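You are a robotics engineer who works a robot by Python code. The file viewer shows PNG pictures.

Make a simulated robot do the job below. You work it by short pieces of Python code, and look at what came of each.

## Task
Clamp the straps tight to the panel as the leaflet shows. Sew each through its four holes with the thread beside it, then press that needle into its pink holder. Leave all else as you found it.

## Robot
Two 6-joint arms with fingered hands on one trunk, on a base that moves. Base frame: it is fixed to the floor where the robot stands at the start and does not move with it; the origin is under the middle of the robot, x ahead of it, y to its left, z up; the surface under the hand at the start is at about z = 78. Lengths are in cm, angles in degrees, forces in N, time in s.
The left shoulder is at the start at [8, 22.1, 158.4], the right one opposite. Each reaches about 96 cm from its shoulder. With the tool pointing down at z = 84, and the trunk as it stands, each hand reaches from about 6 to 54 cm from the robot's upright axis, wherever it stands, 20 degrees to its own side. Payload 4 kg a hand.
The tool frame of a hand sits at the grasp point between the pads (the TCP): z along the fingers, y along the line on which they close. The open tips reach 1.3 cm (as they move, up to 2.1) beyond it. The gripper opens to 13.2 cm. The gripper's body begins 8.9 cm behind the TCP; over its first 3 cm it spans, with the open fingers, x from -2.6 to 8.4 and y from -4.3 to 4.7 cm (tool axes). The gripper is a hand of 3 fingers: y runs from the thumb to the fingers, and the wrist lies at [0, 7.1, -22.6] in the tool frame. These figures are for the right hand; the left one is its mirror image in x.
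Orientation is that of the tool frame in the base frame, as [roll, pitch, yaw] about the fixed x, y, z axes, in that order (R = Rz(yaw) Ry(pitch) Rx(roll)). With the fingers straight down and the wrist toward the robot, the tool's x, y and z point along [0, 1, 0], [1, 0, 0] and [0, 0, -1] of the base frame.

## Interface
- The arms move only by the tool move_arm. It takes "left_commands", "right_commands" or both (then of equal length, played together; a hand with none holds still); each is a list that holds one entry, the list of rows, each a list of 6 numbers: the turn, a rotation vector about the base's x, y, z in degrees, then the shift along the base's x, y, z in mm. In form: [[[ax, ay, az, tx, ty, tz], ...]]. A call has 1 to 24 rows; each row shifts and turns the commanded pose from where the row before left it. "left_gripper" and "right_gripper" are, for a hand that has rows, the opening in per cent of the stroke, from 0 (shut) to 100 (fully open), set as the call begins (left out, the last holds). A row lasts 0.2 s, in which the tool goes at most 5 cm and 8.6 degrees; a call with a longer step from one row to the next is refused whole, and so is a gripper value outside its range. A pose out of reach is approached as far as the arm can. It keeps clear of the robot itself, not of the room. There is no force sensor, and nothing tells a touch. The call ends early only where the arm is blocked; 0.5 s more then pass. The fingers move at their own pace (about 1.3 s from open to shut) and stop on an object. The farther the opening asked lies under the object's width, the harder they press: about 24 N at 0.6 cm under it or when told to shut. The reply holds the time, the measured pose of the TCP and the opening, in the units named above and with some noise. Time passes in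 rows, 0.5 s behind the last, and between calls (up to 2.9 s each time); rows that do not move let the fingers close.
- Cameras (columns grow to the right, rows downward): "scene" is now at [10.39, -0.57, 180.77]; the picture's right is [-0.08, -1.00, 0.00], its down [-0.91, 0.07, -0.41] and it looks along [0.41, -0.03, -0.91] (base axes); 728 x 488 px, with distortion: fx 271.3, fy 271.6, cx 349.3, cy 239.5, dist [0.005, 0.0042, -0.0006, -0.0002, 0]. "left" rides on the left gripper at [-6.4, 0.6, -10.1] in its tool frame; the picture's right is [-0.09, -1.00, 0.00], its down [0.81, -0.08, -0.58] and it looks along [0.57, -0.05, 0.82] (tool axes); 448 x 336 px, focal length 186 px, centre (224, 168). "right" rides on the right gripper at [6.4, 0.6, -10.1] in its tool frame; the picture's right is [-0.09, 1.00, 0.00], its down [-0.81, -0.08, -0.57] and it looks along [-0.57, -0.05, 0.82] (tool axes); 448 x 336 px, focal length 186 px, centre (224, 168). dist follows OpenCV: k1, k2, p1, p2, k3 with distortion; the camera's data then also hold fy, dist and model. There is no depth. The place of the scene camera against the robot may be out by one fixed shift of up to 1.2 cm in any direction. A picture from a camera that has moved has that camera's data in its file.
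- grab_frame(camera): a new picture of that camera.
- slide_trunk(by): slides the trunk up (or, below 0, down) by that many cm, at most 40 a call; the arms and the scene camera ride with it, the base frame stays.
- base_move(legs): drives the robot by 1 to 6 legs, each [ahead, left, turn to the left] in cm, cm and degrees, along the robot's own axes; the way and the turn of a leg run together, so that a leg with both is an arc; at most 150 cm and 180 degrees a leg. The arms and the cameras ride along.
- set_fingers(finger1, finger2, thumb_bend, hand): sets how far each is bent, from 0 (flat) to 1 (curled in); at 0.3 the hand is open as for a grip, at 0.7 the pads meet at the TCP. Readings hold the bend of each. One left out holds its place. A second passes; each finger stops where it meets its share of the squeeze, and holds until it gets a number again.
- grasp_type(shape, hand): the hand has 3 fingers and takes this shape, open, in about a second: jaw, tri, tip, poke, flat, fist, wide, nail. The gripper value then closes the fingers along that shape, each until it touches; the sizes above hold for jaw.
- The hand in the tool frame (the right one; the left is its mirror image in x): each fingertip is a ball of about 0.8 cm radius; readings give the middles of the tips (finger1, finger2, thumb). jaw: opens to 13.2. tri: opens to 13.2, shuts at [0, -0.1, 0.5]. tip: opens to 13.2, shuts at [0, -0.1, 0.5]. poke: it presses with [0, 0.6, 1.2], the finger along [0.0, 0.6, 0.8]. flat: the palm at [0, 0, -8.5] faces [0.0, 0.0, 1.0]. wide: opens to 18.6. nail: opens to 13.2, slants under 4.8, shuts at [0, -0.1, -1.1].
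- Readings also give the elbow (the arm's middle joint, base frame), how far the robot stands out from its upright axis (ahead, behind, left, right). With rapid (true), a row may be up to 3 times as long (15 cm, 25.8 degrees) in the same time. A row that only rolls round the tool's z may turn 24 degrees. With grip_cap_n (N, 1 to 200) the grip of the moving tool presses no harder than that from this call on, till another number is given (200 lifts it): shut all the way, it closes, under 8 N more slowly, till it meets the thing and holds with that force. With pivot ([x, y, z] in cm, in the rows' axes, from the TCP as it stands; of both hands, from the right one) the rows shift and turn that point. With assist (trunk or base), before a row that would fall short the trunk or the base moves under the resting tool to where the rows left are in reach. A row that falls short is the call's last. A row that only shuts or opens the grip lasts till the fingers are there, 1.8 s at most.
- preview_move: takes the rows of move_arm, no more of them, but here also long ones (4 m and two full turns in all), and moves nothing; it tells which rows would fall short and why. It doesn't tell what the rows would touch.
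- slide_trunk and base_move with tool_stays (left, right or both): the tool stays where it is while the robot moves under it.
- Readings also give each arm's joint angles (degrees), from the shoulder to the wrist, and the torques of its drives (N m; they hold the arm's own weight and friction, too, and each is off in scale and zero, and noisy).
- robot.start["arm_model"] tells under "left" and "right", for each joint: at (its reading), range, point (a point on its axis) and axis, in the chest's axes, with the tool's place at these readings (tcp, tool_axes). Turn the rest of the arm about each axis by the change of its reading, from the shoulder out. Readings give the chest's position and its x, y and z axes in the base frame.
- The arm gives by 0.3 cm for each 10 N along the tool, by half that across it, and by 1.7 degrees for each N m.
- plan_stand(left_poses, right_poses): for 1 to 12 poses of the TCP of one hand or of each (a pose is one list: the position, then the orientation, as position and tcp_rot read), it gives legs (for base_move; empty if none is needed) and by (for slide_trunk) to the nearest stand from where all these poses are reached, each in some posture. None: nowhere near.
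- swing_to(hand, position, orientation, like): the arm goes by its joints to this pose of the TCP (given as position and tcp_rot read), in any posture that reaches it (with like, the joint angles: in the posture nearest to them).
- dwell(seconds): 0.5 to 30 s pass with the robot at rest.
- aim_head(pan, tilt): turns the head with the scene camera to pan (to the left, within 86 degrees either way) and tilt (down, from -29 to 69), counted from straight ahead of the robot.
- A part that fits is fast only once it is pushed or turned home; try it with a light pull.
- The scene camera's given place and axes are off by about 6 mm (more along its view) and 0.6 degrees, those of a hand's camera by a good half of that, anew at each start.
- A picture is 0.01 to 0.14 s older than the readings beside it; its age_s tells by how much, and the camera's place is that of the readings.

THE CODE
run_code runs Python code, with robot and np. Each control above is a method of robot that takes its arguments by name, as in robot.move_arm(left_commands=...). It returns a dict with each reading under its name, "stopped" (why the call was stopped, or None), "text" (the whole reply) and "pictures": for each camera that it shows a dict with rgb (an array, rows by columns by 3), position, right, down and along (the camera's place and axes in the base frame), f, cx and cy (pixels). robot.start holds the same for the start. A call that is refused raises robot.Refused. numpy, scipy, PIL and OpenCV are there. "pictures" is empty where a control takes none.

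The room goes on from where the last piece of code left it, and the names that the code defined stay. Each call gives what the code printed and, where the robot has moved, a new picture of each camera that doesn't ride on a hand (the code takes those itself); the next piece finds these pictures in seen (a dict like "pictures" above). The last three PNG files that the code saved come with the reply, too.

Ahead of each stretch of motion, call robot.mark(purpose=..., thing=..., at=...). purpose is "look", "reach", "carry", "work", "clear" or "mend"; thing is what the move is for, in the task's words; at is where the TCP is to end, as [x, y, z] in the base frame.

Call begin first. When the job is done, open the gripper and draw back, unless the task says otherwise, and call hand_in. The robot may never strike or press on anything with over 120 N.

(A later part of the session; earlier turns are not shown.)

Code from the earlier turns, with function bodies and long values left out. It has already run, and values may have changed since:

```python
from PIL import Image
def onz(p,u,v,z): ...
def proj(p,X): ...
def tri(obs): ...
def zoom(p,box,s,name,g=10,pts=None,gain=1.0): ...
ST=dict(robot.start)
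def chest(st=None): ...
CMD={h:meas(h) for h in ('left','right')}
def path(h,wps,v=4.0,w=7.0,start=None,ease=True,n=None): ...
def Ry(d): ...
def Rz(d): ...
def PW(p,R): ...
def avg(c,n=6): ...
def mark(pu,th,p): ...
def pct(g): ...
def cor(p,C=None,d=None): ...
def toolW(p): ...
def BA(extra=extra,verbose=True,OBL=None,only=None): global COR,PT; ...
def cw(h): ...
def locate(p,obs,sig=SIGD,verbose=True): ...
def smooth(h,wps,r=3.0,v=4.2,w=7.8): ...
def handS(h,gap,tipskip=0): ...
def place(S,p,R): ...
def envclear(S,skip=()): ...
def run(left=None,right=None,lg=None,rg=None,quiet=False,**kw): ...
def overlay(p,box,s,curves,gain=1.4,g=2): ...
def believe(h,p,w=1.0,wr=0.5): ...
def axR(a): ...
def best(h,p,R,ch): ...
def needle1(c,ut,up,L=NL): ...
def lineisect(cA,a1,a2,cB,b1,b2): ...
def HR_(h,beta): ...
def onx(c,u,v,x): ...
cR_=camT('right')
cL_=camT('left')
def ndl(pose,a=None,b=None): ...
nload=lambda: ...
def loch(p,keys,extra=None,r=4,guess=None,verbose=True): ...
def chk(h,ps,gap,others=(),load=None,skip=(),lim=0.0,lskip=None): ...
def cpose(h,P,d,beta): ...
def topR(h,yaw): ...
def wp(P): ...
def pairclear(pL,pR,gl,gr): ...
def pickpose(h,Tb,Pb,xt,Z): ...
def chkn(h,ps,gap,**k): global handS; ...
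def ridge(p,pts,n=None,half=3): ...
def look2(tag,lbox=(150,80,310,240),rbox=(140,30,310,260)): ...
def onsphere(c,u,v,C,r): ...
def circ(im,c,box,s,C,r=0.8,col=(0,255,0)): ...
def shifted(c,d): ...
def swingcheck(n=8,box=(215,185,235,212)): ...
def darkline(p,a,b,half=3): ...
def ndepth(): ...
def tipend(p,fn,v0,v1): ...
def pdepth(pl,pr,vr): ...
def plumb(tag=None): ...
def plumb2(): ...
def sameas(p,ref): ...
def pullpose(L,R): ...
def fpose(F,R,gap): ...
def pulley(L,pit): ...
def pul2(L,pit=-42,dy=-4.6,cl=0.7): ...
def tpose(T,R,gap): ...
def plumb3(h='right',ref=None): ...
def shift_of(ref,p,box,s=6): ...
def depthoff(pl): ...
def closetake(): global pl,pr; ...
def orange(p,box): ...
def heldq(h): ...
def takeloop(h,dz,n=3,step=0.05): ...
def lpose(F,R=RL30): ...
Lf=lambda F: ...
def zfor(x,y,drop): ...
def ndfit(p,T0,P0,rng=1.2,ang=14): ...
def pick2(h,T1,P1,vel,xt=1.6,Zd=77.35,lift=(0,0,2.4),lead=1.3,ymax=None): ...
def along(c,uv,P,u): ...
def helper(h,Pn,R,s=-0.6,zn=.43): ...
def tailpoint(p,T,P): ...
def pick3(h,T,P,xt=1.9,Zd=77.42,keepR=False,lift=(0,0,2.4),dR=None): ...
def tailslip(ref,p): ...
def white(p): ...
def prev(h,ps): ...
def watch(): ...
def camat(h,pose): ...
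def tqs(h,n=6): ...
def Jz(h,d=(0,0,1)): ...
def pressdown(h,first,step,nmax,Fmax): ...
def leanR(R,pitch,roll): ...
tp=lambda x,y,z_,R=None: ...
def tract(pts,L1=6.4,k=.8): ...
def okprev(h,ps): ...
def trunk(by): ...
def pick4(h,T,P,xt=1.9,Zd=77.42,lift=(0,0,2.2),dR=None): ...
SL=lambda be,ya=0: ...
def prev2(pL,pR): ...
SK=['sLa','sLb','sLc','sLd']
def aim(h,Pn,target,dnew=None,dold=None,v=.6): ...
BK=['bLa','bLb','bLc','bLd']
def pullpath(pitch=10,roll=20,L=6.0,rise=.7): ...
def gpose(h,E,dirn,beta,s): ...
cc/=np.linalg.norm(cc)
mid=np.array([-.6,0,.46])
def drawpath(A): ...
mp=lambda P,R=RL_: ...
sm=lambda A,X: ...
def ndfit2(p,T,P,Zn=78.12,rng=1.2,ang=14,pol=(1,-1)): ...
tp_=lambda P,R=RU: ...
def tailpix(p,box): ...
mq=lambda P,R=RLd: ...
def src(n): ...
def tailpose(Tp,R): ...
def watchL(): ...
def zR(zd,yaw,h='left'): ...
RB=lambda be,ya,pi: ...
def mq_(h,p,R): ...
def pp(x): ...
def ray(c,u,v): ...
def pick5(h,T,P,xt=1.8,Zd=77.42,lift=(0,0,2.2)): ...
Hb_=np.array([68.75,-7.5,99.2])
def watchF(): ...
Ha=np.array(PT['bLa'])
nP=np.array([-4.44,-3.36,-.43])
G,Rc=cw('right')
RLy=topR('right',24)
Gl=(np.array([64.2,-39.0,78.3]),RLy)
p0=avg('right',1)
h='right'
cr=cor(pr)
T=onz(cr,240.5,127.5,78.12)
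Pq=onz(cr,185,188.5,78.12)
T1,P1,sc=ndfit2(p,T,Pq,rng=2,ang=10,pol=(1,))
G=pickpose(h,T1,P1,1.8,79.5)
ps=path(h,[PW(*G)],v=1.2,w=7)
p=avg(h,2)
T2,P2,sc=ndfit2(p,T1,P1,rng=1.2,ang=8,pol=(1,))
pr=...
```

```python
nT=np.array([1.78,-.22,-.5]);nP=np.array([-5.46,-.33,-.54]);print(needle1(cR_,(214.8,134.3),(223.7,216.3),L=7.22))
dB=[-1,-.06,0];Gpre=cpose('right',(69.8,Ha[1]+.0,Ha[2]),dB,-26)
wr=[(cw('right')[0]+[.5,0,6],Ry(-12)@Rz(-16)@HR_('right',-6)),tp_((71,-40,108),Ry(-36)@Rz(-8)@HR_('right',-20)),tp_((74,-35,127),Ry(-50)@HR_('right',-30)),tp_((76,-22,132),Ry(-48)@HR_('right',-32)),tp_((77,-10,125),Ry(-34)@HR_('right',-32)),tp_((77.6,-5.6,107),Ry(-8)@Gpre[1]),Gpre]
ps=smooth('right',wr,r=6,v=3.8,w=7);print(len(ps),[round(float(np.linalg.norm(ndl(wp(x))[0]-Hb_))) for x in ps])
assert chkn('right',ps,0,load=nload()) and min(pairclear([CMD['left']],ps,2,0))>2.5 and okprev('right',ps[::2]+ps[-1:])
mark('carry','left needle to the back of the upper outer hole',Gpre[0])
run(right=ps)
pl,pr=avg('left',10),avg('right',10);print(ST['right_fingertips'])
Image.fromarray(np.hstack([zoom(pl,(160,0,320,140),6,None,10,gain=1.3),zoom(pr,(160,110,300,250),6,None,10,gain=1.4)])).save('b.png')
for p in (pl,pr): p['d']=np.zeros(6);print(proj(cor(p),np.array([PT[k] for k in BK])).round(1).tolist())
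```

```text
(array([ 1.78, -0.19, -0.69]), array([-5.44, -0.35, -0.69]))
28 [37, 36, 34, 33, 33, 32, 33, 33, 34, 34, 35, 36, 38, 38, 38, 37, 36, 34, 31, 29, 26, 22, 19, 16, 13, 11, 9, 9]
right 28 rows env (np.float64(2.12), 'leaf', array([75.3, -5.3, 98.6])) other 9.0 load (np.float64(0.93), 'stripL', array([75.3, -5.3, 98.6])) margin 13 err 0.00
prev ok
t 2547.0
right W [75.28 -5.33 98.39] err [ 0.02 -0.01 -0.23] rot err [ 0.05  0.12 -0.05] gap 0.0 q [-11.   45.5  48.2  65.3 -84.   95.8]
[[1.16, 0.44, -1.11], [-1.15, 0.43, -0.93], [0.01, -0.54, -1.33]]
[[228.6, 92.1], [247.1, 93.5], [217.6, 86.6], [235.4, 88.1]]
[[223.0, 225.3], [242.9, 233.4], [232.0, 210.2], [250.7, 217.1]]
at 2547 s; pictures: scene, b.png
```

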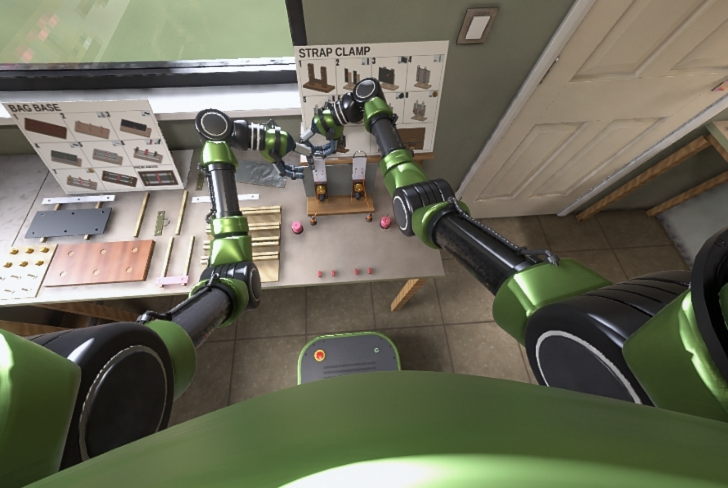

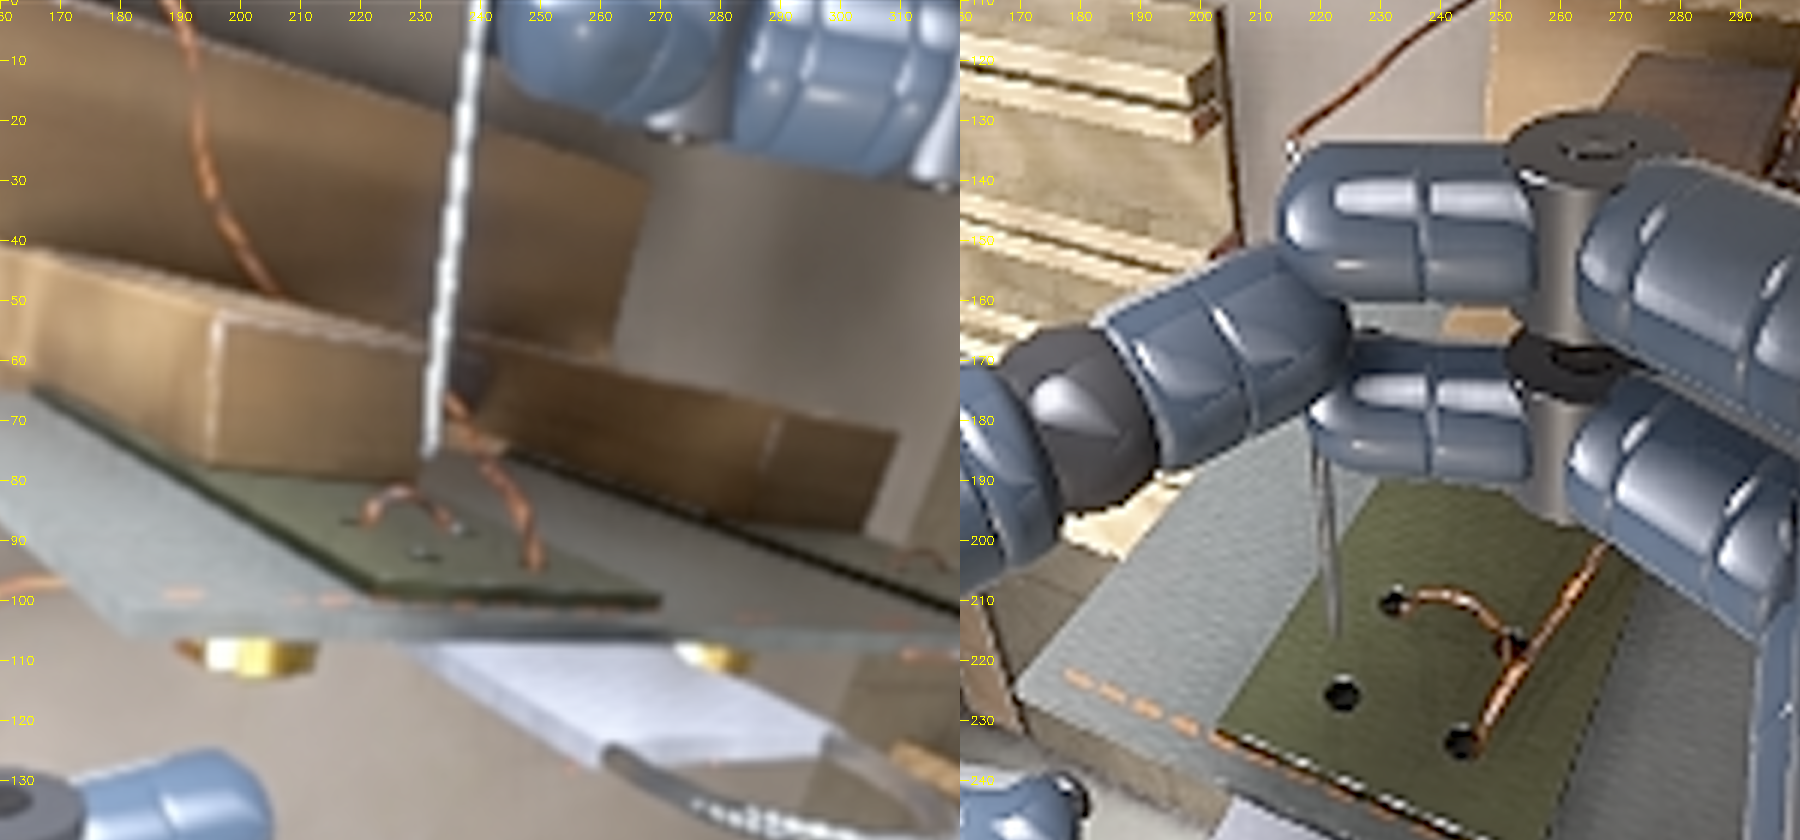

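```python
locate(pl,{'bLa':(230.6,92.5),'bLb':(249,94),'bLd':(237,88.3),'bLc':(219.3,87)})
loch(pr,['bLa','bLb'],guess=[(223.7,225.8),(243.6,234)],extra={'bLc':(232.3,210.6),'bLd':(251.3,217.4)});cl,cr=cor(pl),cor(pr)
Pn,e=tri([(cl,231.6,77.5),(cr,222.9,216.6)]);print(Pn,e);t,R=toolW(pr);print(R.T@(Pn-t))
Hh=tri([(cl,230.6,92.5),(cr,223.7,225.8)])[0];print(Hh)
Lp,u=lineisect(cl,(238.8,3),(231.8,75),cr,(215.3,134),(222.9,216));print(Lp+u*(68.73-68.3)/u[0],u,R@(nP-nT)/7.24)
Image.fromarray(np.hstack([zoom(pl,(215,65,255,105),19,None,5,gain=1.3),zoom(pr,(205,198,245,238),19,None,5,gain=1.5)])).save('b.png')
```

```text
locate [ 0.    0.11 -0.08  0.06  0.02  0.03] res px [-0.2  0.  -0.2 -0.1 -0.   0.1  0.  -0.1]
locate [ 0.02  0.05 -0.01 -0.01 -0.   -0.03] res px [-0.1 -0.2 -0.   0.   0.1  0.  -0.1  0.1]
[69.77 -5.58 99.09] [[-0.0, -0.0], [0.0, 0.0]]
[-5.52 -0.42 -0.64]
[68.73 -5.67 99.18]
[68.73 -5.65 99.14] [ 1.    0.07 -0.06] [-1.   -0.06  0.  ]
at 2547 s; pictures: b.png
```

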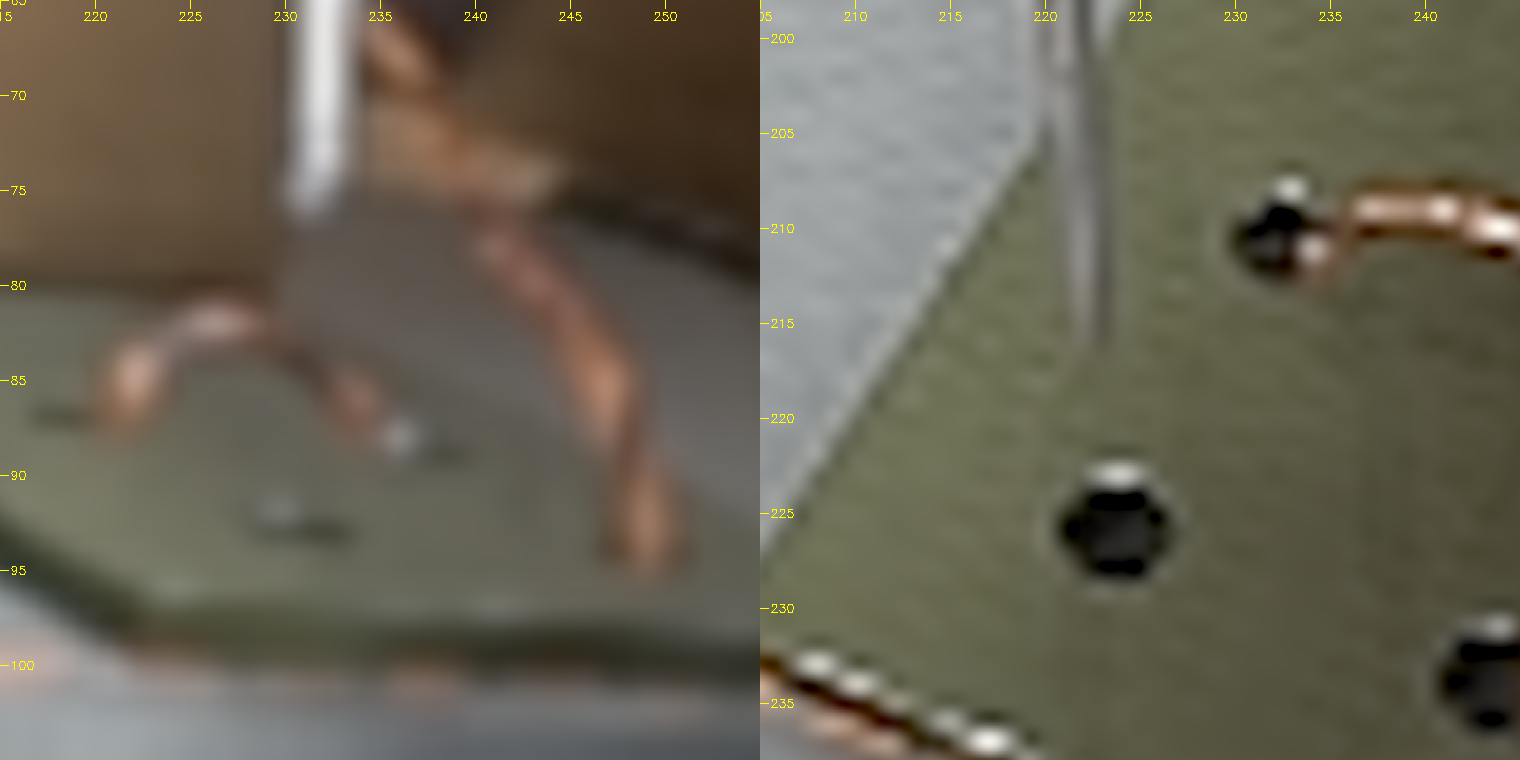

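```python
p0,R0=cw('right');mark('work','left needle through the upper outer hole',p0+[-4.4,-.35,.1])
G=aim('right',Pn,[69.02,-5.67,99.19],[-1,-.065,0],[-1,-.065,.03])
run(right=path('right',[PW(*G)],v=.3),quiet=True)
pl,pr=avg('left',10),avg('right',10)
loch(pr,['bLb'],r=4);print(proj(cor(pr),np.array(PT['bLa'])))
Image.fromarray(np.hstack([zoom(pl,(215,65,255,105),19,None,5,gain=1.3),zoom(pr,(205,198,245,238),19,None,5,gain=1.5)])).save('b.png')
```

```text
locate [ 0.03  0.15 -0.01  0.   -0.   -0.05] res px [-0.3 -0.2]
[224.03 217.79]
at 2548 s; pictures: scene, b.png
```

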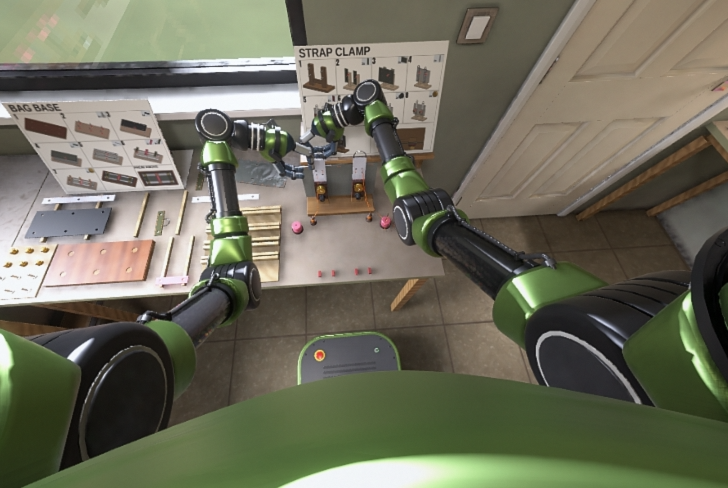

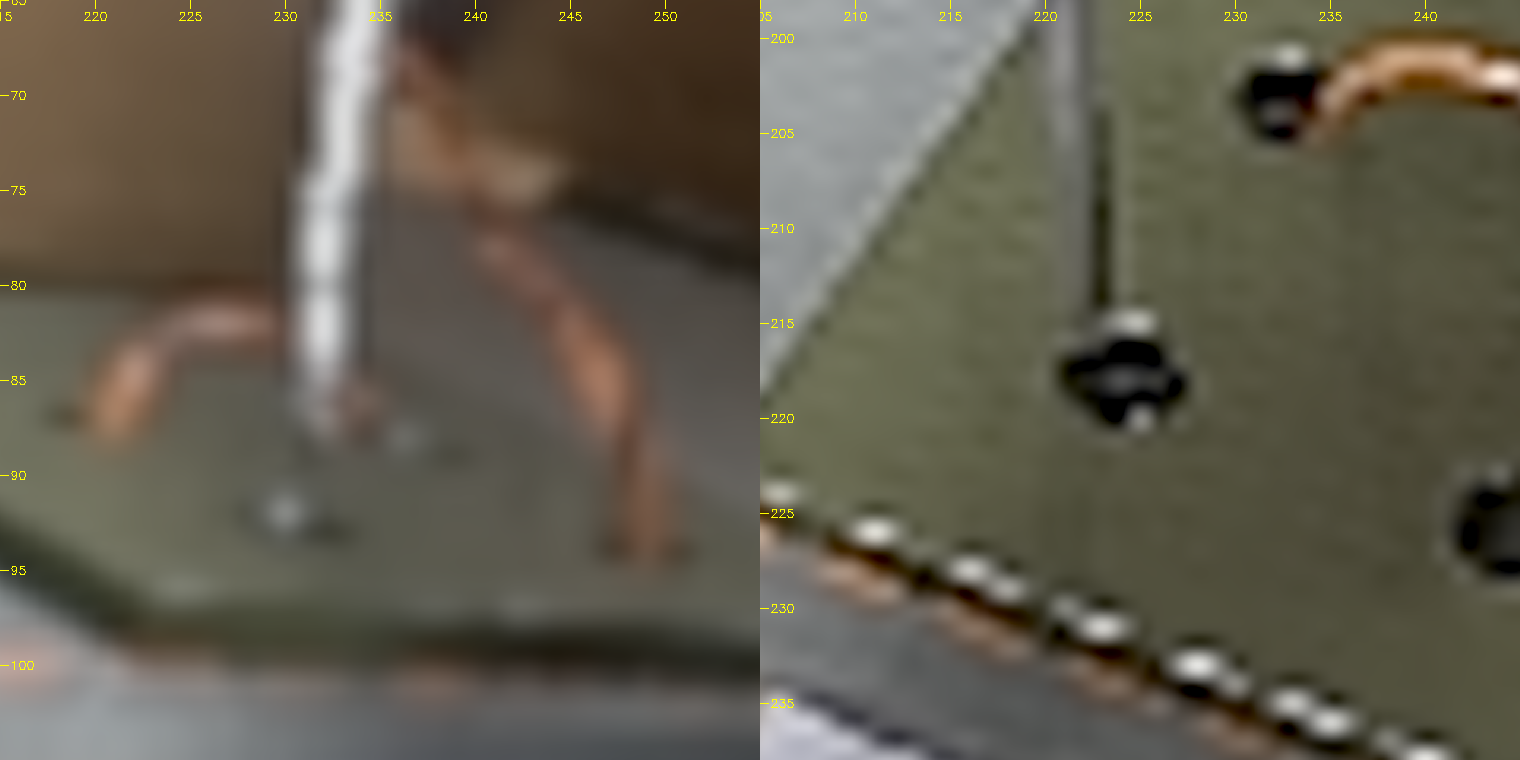

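```python
locate(pl,{'bLa':(230.7,92.5),'bLb':(249,94),'bLd':(237.2,88.3),'bLc':(219.3,87)})
loch(pr,['bLb'],extra={'bLa':(224.1,217.9),'bLc':(232.3,203.2)});cl,cr=cor(pl),cor(pr)
Pn,e=tri([(cl,231.5,88.5),(cr,222.8,216.4)]);Hh=tri([(cl,230.7,92.5),(cr,224.1,217.9)])[0];print(Pn,e,Hh)
dv=Hh+[0,-.03,0]-Pn;off=dv-dv[0]*np.array([1,.065,0]);print(off);assert np.abs(off).max()<.2
v0=tailpix(pr,(210,112,220,140))
p0,R0=cw('right');run(right=[PW(p0+off+[-.05,0,0],R0)]+[PW(p0+off+np.array([-1,-.065,0])*x,R0) for x in (.2,.45,.7,.95,1.2)],quiet=True)
pl,p1=avg('left',6),avg('right',6);v1=tailpix(p1,(210,112,220,140));print(v0,v1,toolW(p1)[0],ST['right_fingertips'])
Image.fromarray(np.hstack([zoom(pr,(200,120,245,235),7,None,10,gain=1.4),zoom(p1,(200,120,245,235),7,None,10,gain=1.4),zoom(pl,(205,55,265,115),13.42,None,5,gain=1.3)[:805]])).save('b.png')
```

```text
locate [ 0.01  0.12 -0.08  0.06  0.02  0.03] res px [-0.2  0.  -0.1 -0.2 -0.2  0.1  0.1 -0.1]
locate [ 0.02  0.13 -0.01 -0.02  0.   -0.04] res px [-0.5 -0.2 -0.2 -0.2  0.5  0.3]
[69.03 -5.61 99.31] [[0.2, 0.2], [-0.1, -0.2]] [68.73 -5.67 99.19]
[ 0.   -0.07 -0.12]
132 132 [73.41 -5.59 98.71] [[1.16, 0.44, -1.11], [-1.15, 0.43, -0.93], [0.01, -0.54, -1.33]]
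at 2550 s; pictures: scene, b.png
```

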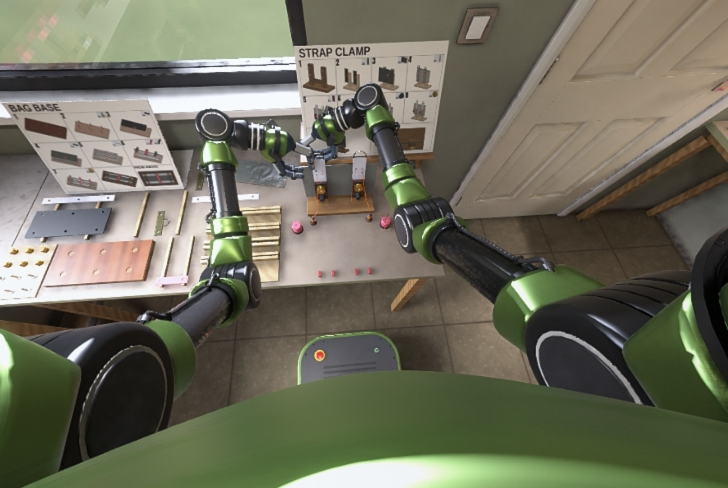

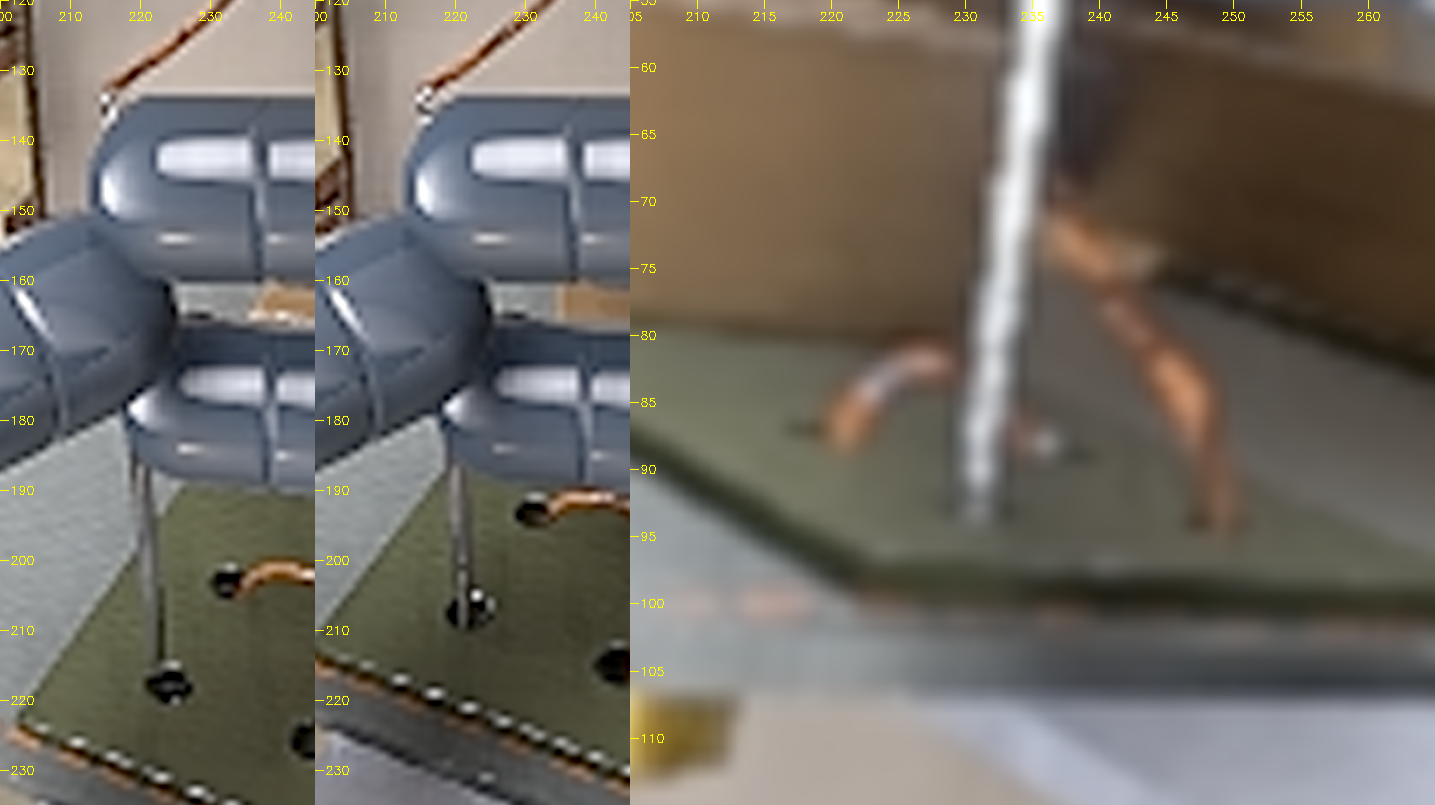

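```python
p0,R0=cw('right');run(right=[PW(p0+np.array([-1,-.065,0])*x,R0) for x in (.25,.55)],quiet=True)
p1=avg('right',4);v1=tailpix(p1,(210,112,220,140));print(v1);assert v0-v1<=2
p0,R0=cw('right');dx=70.82-toolW(p1)[0][0];ps=path('right',[PW(p0+[dx,.06*dx,0],R0)],v=.45);print(chkn('right',ps,0));run(right=ps)
pl,pr=avg('left',8),avg('right',6);print(tailpix(pr,(210,112,220,140)),ST['right_fingertips'])
Image.fromarray(np.hstack([zoom(pr,(190,115,260,235),6.5,None,10,gain=1.3),zoom(pl,(170,40,290,160),6.5,None,10,gain=1.3)])).save('b.png')
nP=np.array([-5.5,-.40,-.62]);a,b=ndl(toolW(pr));print(a,b)
uN=np.array([-1,-.06,0.01]);uN/=np.linalg.norm(uN);res=[];Hf=np.array([68.73,-5.69,99.2]);SA=handS('left',1.3);SB=handS('left',0)
for ya in range(30,55,4):
    for be in (10,20,30,40):
        for pi in (0,8,16,24):
            R=Ry(-pi)@Rz(ya)@HR_('left',be);off=np.degrees(np.arcsin(uN@R@cc))
            if abs(off)>6: continue
            for X in np.arange(67.0,66.2,-.05):
                Q=Hf+uN*(X-Hf[0])/uN[0];p=Q-R@mid
                if min(envclear(place(S,p,R))[0] for S in (SA,SB))>.05: res.append((X,off,ya,be,pi,p,R));break
res.sort(key=lambda r:-r[0]+.004*r[4]+.005*abs(r[1]))
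for r in res[:8]: print(np.round(r[:5],2),best('left',r[5],r[6],chest())[:36],pairclear([PW(r[5],r[6])],[CMD['right']],1.3,0))
```

```text
132
right 6 rows env (np.float64(0.09), 'stripL', array([70.8, -5.7, 98.8])) other 9.0 load (9, '') margin 29 err 0.01
True
t 2553.5
right W [70.84 -5.74 98.81] err [ 0.02 -0.03  0.04] rot err [-0.32  0.18 -0.04] gap 0.0 q [-11.7  35.   67.5  64.1 -86.5 102.7]
132 [[1.17, 0.3, -1.18], [-1.15, 0.43, -0.93], [-0.01, -0.54, -1.26]]
[72.6  -5.63 99.42] [65.33 -6.04 99.33]
[66.55 -4.38 54.   40.    8.  ] [-7, -3, 110, 58, -35, 121] m37 | [- [1.8]
[66.55 -5.04 50.   20.   24.  ] [-11, -1, 112, 40, -39, 127] m34 | [ [1.6]
[66.5  -3.38 54.   30.   16.  ] [-10, -3, 111, 47, -35, 127] m35 | [ [1.7]
[66.45 -1.58 54.   20.   24.  ] [-13, -2, 112, 34, -35, 133] m34 | [ [1.6]
[66.3  -3.56 50.   40.    0.  ] [-5, 1, 109, 53, -46, 131] m37 | [-5 [1.9]
[66.3  -3.45 50.   30.    8.  ] [-8, 2, 111, 44, -48, 134] m36 | [-8 [1.8]
[66.25 -0.16 54.   40.    0.  ] [-7, 0, 111, 47, -42, 136] m35 | [-7 [1.9]
[66.35 -4.02 46.   10.   24.  ] [-13, 3, 113, 27, -52, 136] m34 | [- [1.6]
at 2553 s; pictures: scene, b.png
```

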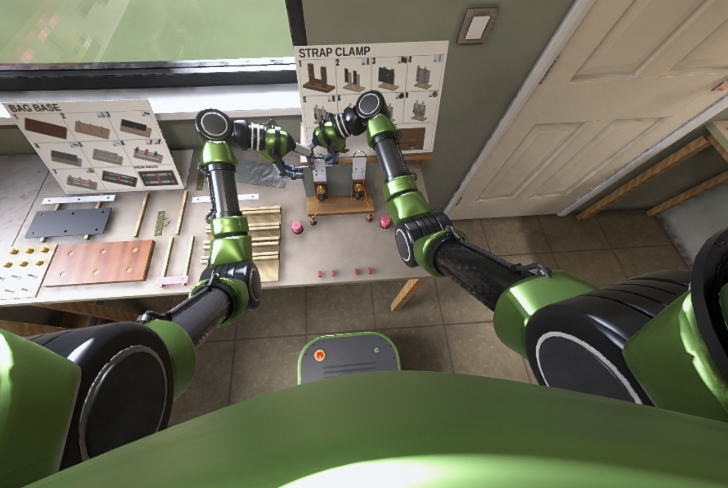

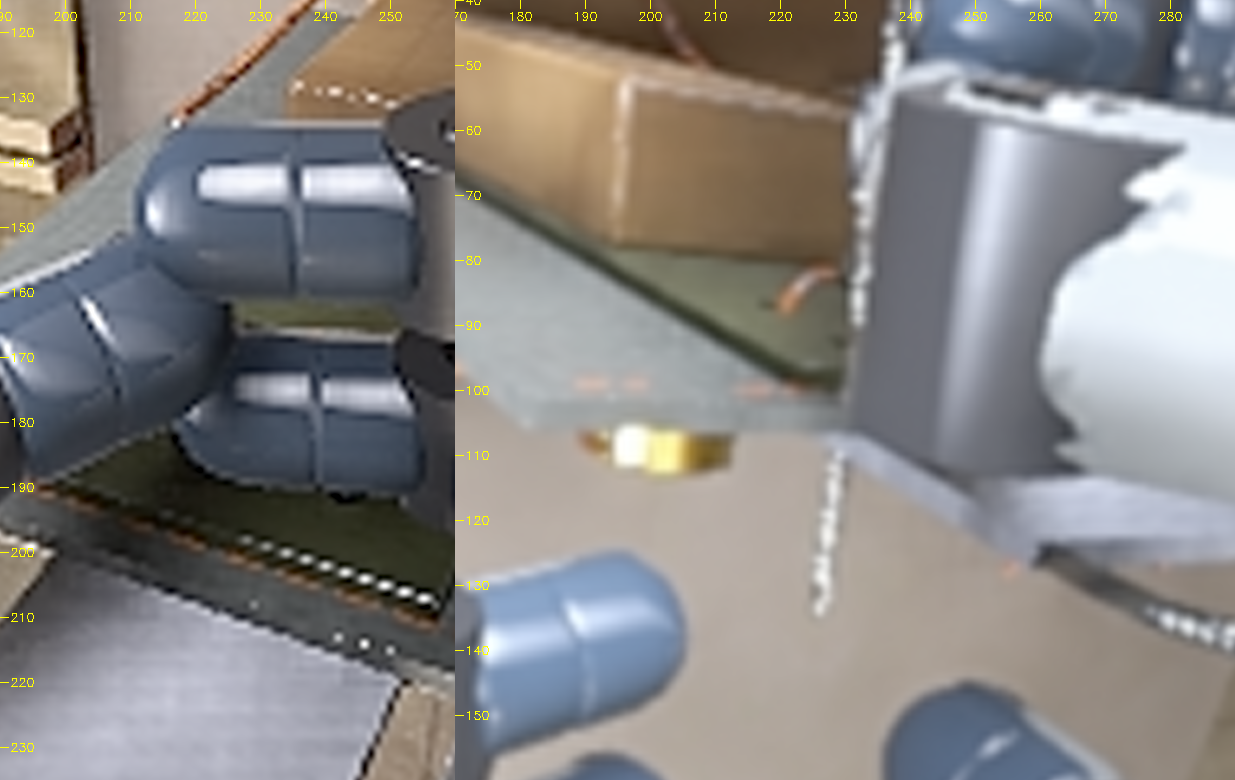

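```python
pl['d']=np.array([0.01,0.12,-0.08,0.06,0.02,0.03]);cl=cor(pl)
print([onz(cl,226.2,135,z).round(2) for z in (99.1,99.25,99.4)],[onz(cl,228,120,z).round(2) for z in (99.1,99.25,99.4)],toolW(pl)[0],cw('left')[0])
RHf=Ry(-20)@Rz(48)@HR_('left',20)
Q=np.array([66.5,-5.87,99.26]);believe('left',pl);Gh=(Q-RHf@mid,RHf);print(Gh[0],envclear(place(handS('left',1.4),*Gh)))
pL=smooth('left',[(Gh[0]-RHf[:,2]*2.2+[-.5,0,0],RHf),Gh],r=.8,v=1.0,w=7)
assert chk('left',pL,1.6,lim=-.03) and okprev('left',pL)
mark('reach','left needle (point) in front of the strap',Gh[0])
run(left=pL,lg=pct(1.4),grip_cap_n=5)
pl=avg('left',10);pl['d']=np.zeros(6);cl=cor(pl);t,R=toolW(pl);print(R.T@(Q-t))
Image.fromarray(overlay(pl,(170,90,290,210),7.5,[(proj(cl,np.array([PT[k] for k in SK])),(0,255,0)),(proj(cL_,np.array([mid])),(255,0,0)),(proj(cl,np.array([Q+[-1.2,-.07,0],Q])),(0,0,255))],g=10)).save('b.png')
```

```text
[array([65.13, -6.08, 99.1 ]), array([65.21, -5.97, 99.25]), array([65.28, -5.87, 99.4 ])] [array([66.51, -5.97, 99.1 ]), array([66.57, -5.86, 99.25]), array([66.63, -5.76, 99.4 ])] [ 65.4  -3.1 103.1] [ 65.3  -3.2 103.3]
[65.87 -6.21 99.49] (np.float64(0.08763724524268779), 'strapL')
left 10 rows env (np.float64(0.04), 'strapL', array([65.9, -6.2, 99.5])) other 9.0 load (9, '') margin 20 err 0.00
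prev ok
t 2556.0
left W [65.81 -6.24 99.63] err [-0.05 -0.03  0.14] rot err [0.01 0.   0.28] gap 1.3 q [-10.9   0.2 113.2  36.9 -45.7 131.5]
[-0.63  0.07  0.6 ]
at 2556 s; pictures: scene, b.png
```

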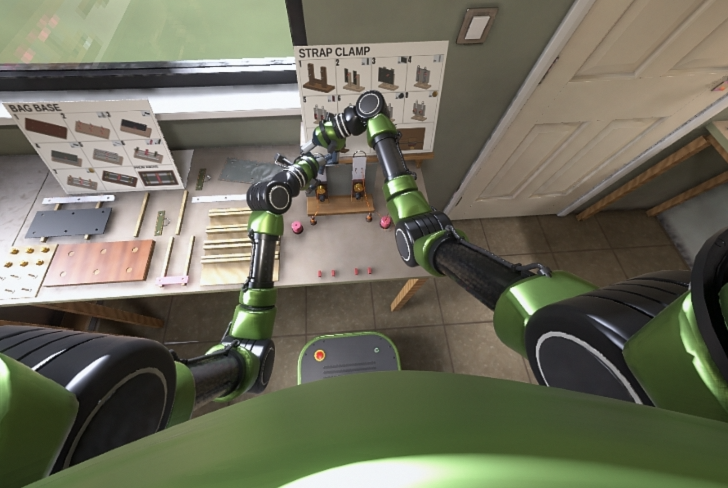

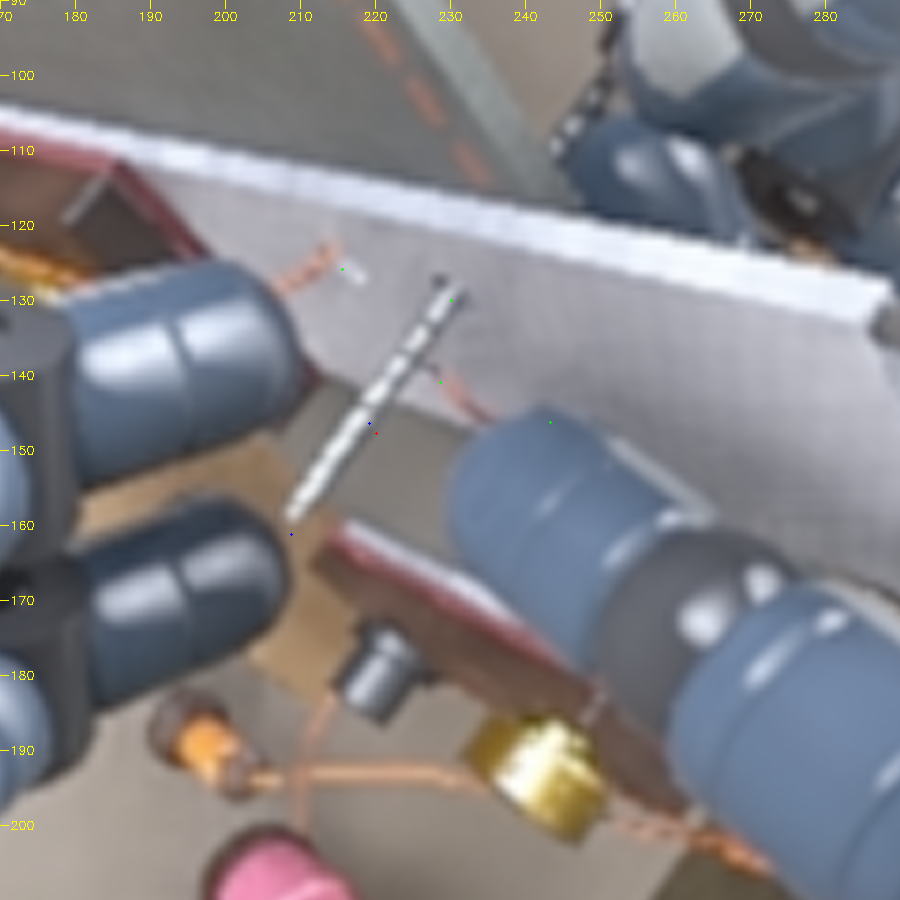

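```python
locate(pl,{'sLa':(229.8,128.6),'sLc':(215.2,124.6),'sLd':(227.3,139.4)});cl=cor(pl);t,R=toolW(pl)
Qm=onx(cl,218,145.4,66.5);print(Qm,R.T@(Qm-t),onx(cl,208.5,159.3,65.3));corr=R@(R.T@(Qm-t)-mid);corr-=uN*(corr@uN);print(corr)
G,Rc=cw('left');G=G+corr
xs=np.cumsum([0,0.15,0.4,0.7,0.9,1,1,.9,.8,.9,1,1]);pL1=[PW(G+uN*x,Rc) for x in xs]
p0,R0=cw('right');pR1=[PW(p0+np.array([.35,-.45,1])*s,R0) for s in (0,0,0,.1,.5,1.2,2,2.7,3.2,3.5,3.6)]
RLd=Ry(-8)@Rz(32)@HR_('left',20);CM=CMD['left'];CMD['left']=pL1[-1]
for wl2 in ([mq((51,-7.5,95),Ry(-15)@Rz(42)@HR_('left',20)),mq((44.5,-11,85.5),Ry(-8)@Rz(36)@HR_('left',20)),mq((47.5,-12,80.3),Ry(-8)@Rz(36)@HR_('left',20))],
            [mq((51,-9,95),Ry(-15)@Rz(41)@HR_('left',20)),mq((44.5,-16.5,85.5),RLd),mq((47.5,-17.5,80.3),RLd)]):
    pL2=smooth('left',wl2,r=4,v=2.2);print(chk('left',pL2,0,lim=.2))
CMD['left']=CM
print(chk('left',pL1,0.2,lim=-.05),chkn('right',pR1,2.2,lim=-.1),prev2(pL1,pR1))
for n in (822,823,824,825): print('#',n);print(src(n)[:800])
```

```text
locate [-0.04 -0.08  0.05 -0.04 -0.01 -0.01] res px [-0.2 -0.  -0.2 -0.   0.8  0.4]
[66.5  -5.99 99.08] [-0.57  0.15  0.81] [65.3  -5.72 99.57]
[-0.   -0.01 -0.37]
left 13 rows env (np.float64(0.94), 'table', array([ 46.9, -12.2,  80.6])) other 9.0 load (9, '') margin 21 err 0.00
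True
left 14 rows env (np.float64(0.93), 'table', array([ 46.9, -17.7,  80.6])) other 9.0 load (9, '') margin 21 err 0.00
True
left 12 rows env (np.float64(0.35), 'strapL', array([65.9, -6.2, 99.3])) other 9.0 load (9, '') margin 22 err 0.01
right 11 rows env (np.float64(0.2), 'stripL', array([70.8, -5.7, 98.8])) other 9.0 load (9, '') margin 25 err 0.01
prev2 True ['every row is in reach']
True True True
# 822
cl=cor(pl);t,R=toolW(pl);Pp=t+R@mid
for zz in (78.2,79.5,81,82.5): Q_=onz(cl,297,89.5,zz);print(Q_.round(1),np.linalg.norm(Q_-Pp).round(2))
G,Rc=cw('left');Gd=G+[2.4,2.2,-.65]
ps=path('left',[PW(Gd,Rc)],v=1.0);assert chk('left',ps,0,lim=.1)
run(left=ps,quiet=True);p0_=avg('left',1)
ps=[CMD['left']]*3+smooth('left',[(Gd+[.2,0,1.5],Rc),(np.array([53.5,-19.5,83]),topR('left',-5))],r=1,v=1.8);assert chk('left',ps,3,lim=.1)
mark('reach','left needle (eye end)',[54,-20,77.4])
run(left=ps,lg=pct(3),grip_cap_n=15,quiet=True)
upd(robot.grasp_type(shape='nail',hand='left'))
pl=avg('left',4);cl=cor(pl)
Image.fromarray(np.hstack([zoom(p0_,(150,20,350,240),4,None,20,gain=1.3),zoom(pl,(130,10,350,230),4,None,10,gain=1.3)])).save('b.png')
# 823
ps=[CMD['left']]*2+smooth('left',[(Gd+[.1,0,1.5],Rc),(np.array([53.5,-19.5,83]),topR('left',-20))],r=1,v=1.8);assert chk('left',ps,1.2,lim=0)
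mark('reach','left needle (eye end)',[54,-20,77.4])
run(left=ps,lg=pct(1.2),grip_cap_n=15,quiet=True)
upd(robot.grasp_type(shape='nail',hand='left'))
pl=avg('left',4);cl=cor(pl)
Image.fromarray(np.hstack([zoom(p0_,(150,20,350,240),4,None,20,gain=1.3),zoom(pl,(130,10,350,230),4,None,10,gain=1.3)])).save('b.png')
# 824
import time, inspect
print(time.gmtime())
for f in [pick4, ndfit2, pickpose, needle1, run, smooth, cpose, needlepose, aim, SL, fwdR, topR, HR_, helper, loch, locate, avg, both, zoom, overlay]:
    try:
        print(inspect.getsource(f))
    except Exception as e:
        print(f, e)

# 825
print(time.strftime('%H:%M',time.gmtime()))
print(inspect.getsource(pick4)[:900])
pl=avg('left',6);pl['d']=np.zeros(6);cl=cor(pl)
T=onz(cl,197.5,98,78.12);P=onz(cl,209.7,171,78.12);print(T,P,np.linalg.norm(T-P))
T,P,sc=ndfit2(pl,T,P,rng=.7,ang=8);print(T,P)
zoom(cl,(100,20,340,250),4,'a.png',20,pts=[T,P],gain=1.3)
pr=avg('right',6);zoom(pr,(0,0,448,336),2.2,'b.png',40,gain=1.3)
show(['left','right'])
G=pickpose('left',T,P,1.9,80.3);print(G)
at 2556 s; pictures: scene
```

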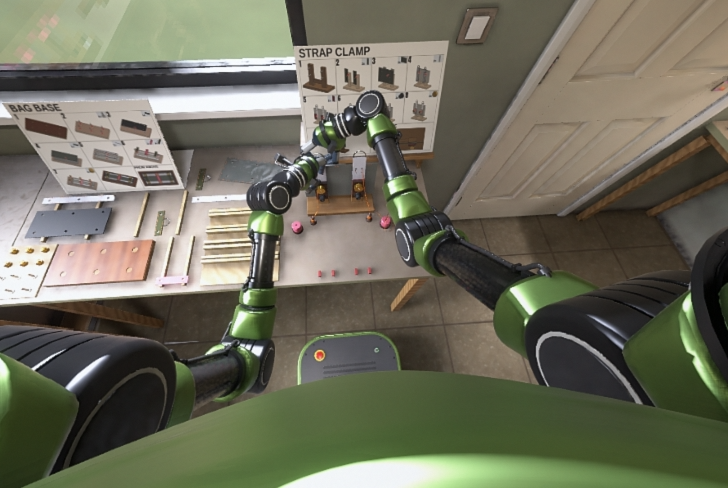

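```python
o_=np.array(cl['position']);n_=np.cross(ray(cl,229.3,129.5),ray(cl,208.7,159));n_/=np.linalg.norm(n_);print(o_,n_)
Qm=Q-n_*((Q-o_)@n_);print(Qm,R.T@(Qm-t));corr=R@(R.T@(Qm-t)-mid);corr-=uN*(corr@uN);print(corr,t,cw('left')[0])
```

```text
[ 63.9    1.08 109.15] [-0.05  0.81 -0.58]
[66.5  -5.87 99.26] [-0.7   0.12  0.64]
[-0.01  0.1  -0.19] [65.77 -6.32 99.68] [65.87 -6.21 99.49]
at 2556 s; pictures: none, as the robot has not moved
```

```python
G,Rc=cw('left');G=G+[.04,.1,-.19];pL1=[PW(G+uN*x,Rc) for x in xs]
assert chk('left',pL1,0.2,lim=-.05)
mark('work','draw the left needle out in front',G+uN*xs[-1])
run(left=[PW(G,Rc)],quiet=True);pa=avg('left',2)
run(left=[PW(G+[0.01,0,0],Rc),PW(G,Rc)],lg=0,grip_cap_n=5,quiet=True);F=np.array(ST['left_fingertips']);print(F,np.linalg.norm(F[0]-F[2]));p0_=avg('left',2)
Image.fromarray(np.hstack([overlay(q,(185,110,255,180),10,[(proj(cL_,np.array([mid])),(255,0,0))],g=10) for q in (pa,p0_)])).save('b.png')
```

```text
left 12 rows env (np.float64(0.31), 'strapL', array([65.9, -6.1, 99.3])) other 9.0 load (9, '') margin 22 err 0.01
[[-1.19  0.46  0.42]
 [ 1.22  0.41  0.5 ]
 [-0.02 -0.49  0.32]] 1.5104304022363955
at 2558 s; pictures: scene, b.png
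```

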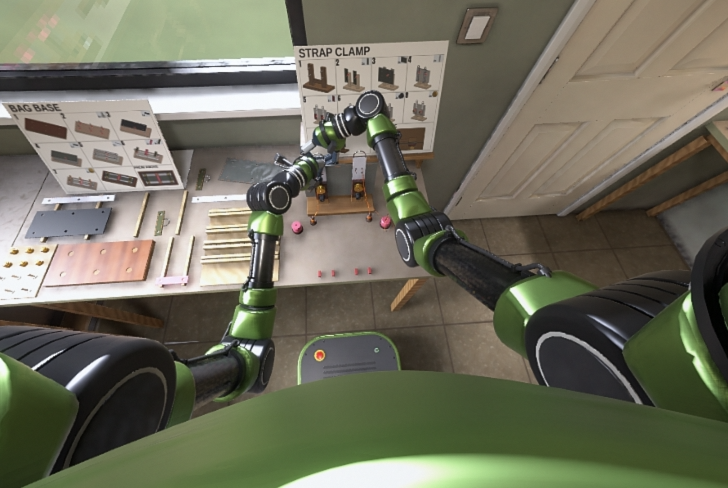

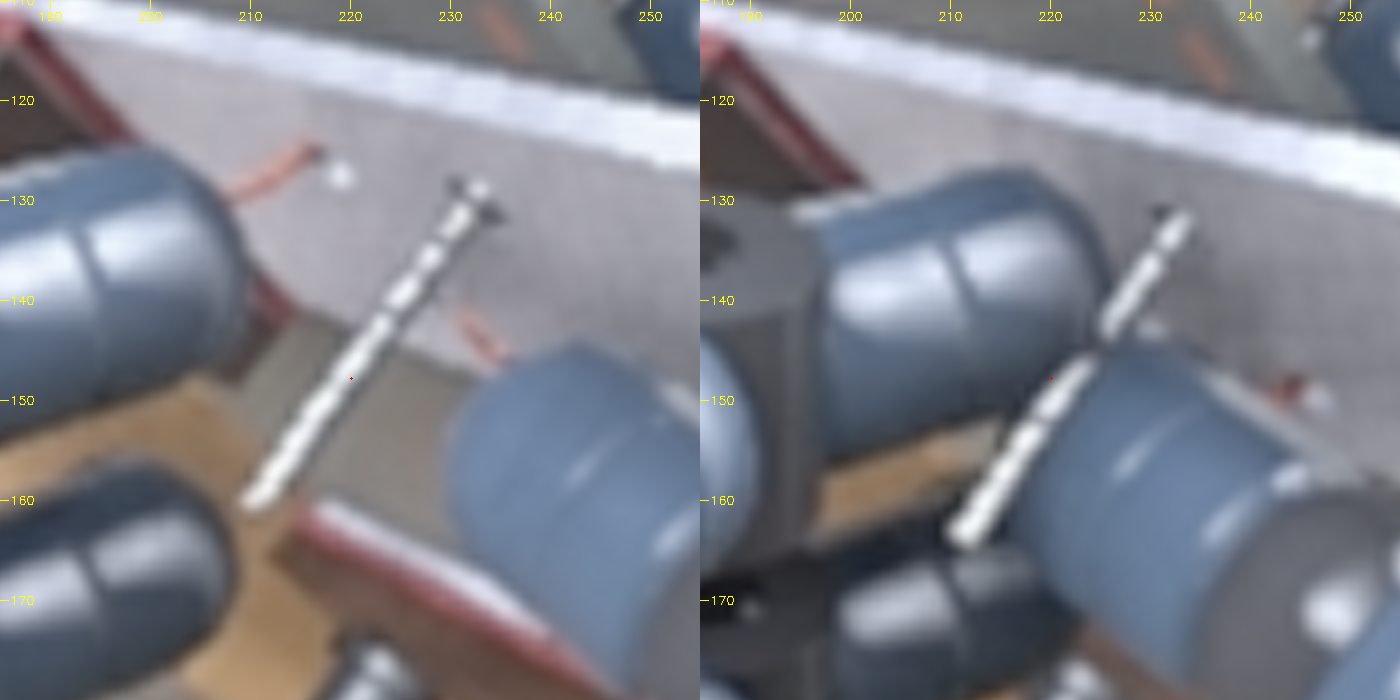

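```python
pl=avg('left',16);pl['d']=np.zeros(6);print(toolW(pl)[0],ST['left_fingertips'])
Image.fromarray(overlay(pl,(195,118,255,178),14,[(proj(cL_,np.array([mid,mid+[0,0,-.3]])),(255,0,0)),(proj(cor(pl),np.array([PT[k] for k in SK])),(0,255,0))],g=5,gain=1.1)).save('b.png')
for q,obs,l in ((pa,{'sLa':(232.3,130),'sLc':(217.3,126)},((231,131.5),(210.3,160))),(pl,{'sLa':(232.3,132),'sLd':(229.8,142.7),'sLb':(245,149)},((232,133),(211.5,163.5)))):
    q['d']=np.zeros(6);locate(q,obs);c=cor(q);t,R=toolW(q);o_=np.array(c['position']);n_=np.cross(ray(c,*l[0]),ray(c,*l[1]));n_/=np.linalg.norm(n_);Qm=Q-n_*((Q-o_)@n_);print(t,Qm,R.T@(Qm-t))
```

```text
[65.98 -6.22 99.33] [[-1.19, 0.46, 0.42], [1.22, 0.41, 0.5], [-0.02, -0.49, 0.32]]
locate [-0.03  0.07 -0.05  0.01  0.01  0.02] res px [-0.1  0.1 -0.1 -0.2]
[65.79 -6.26 99.41] [66.5  -5.82 99.23] [-0.73 -0.    0.45]
locate [-0.04 -0.02 -0.01 -0.03  0.01  0.02] res px [-0.4  0.2  0.3  0.3  0.1 -0.4]
[65.94 -6.25 99.32] [66.5  -5.89 99.28] [-0.61 -0.06  0.27]
at 2558 s; pictures: b.png
```

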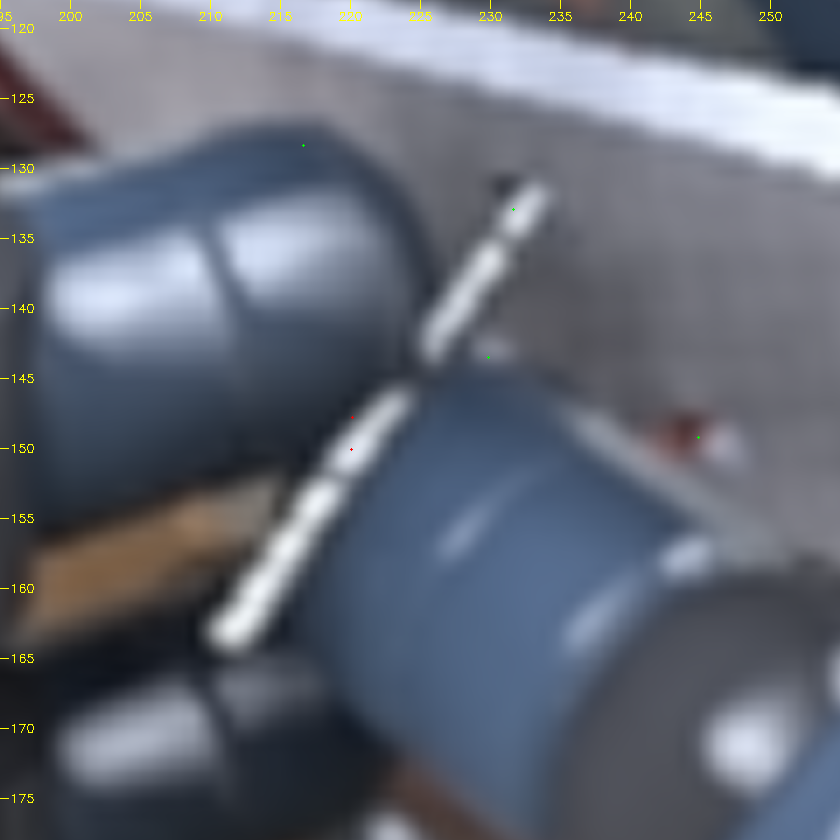

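```python
run(left=pL1,right=pR1,rg=pct(2.2),grip_cap_n=5,quiet=True);F=np.array(ST['left_fingertips']);print(F,np.linalg.norm(F[0]-F[2]))
pl,pr=avg('left',2),avg('right',3)
Image.fromarray(np.hstack([zoom(pl,(180,40,330,190),5.4,None,20,gain=1.3),zoom(pr,(170,70,320,220),5.4,None,20,gain=1.4)])).save('b.png')
```

```text
[[-1.25  0.19  0.4 ]
 [ 1.22  0.41  0.5 ]
 [-0.02 -0.49  0.32]] 1.4077286670377924
at 2562 s; pictures: scene, b.png
```

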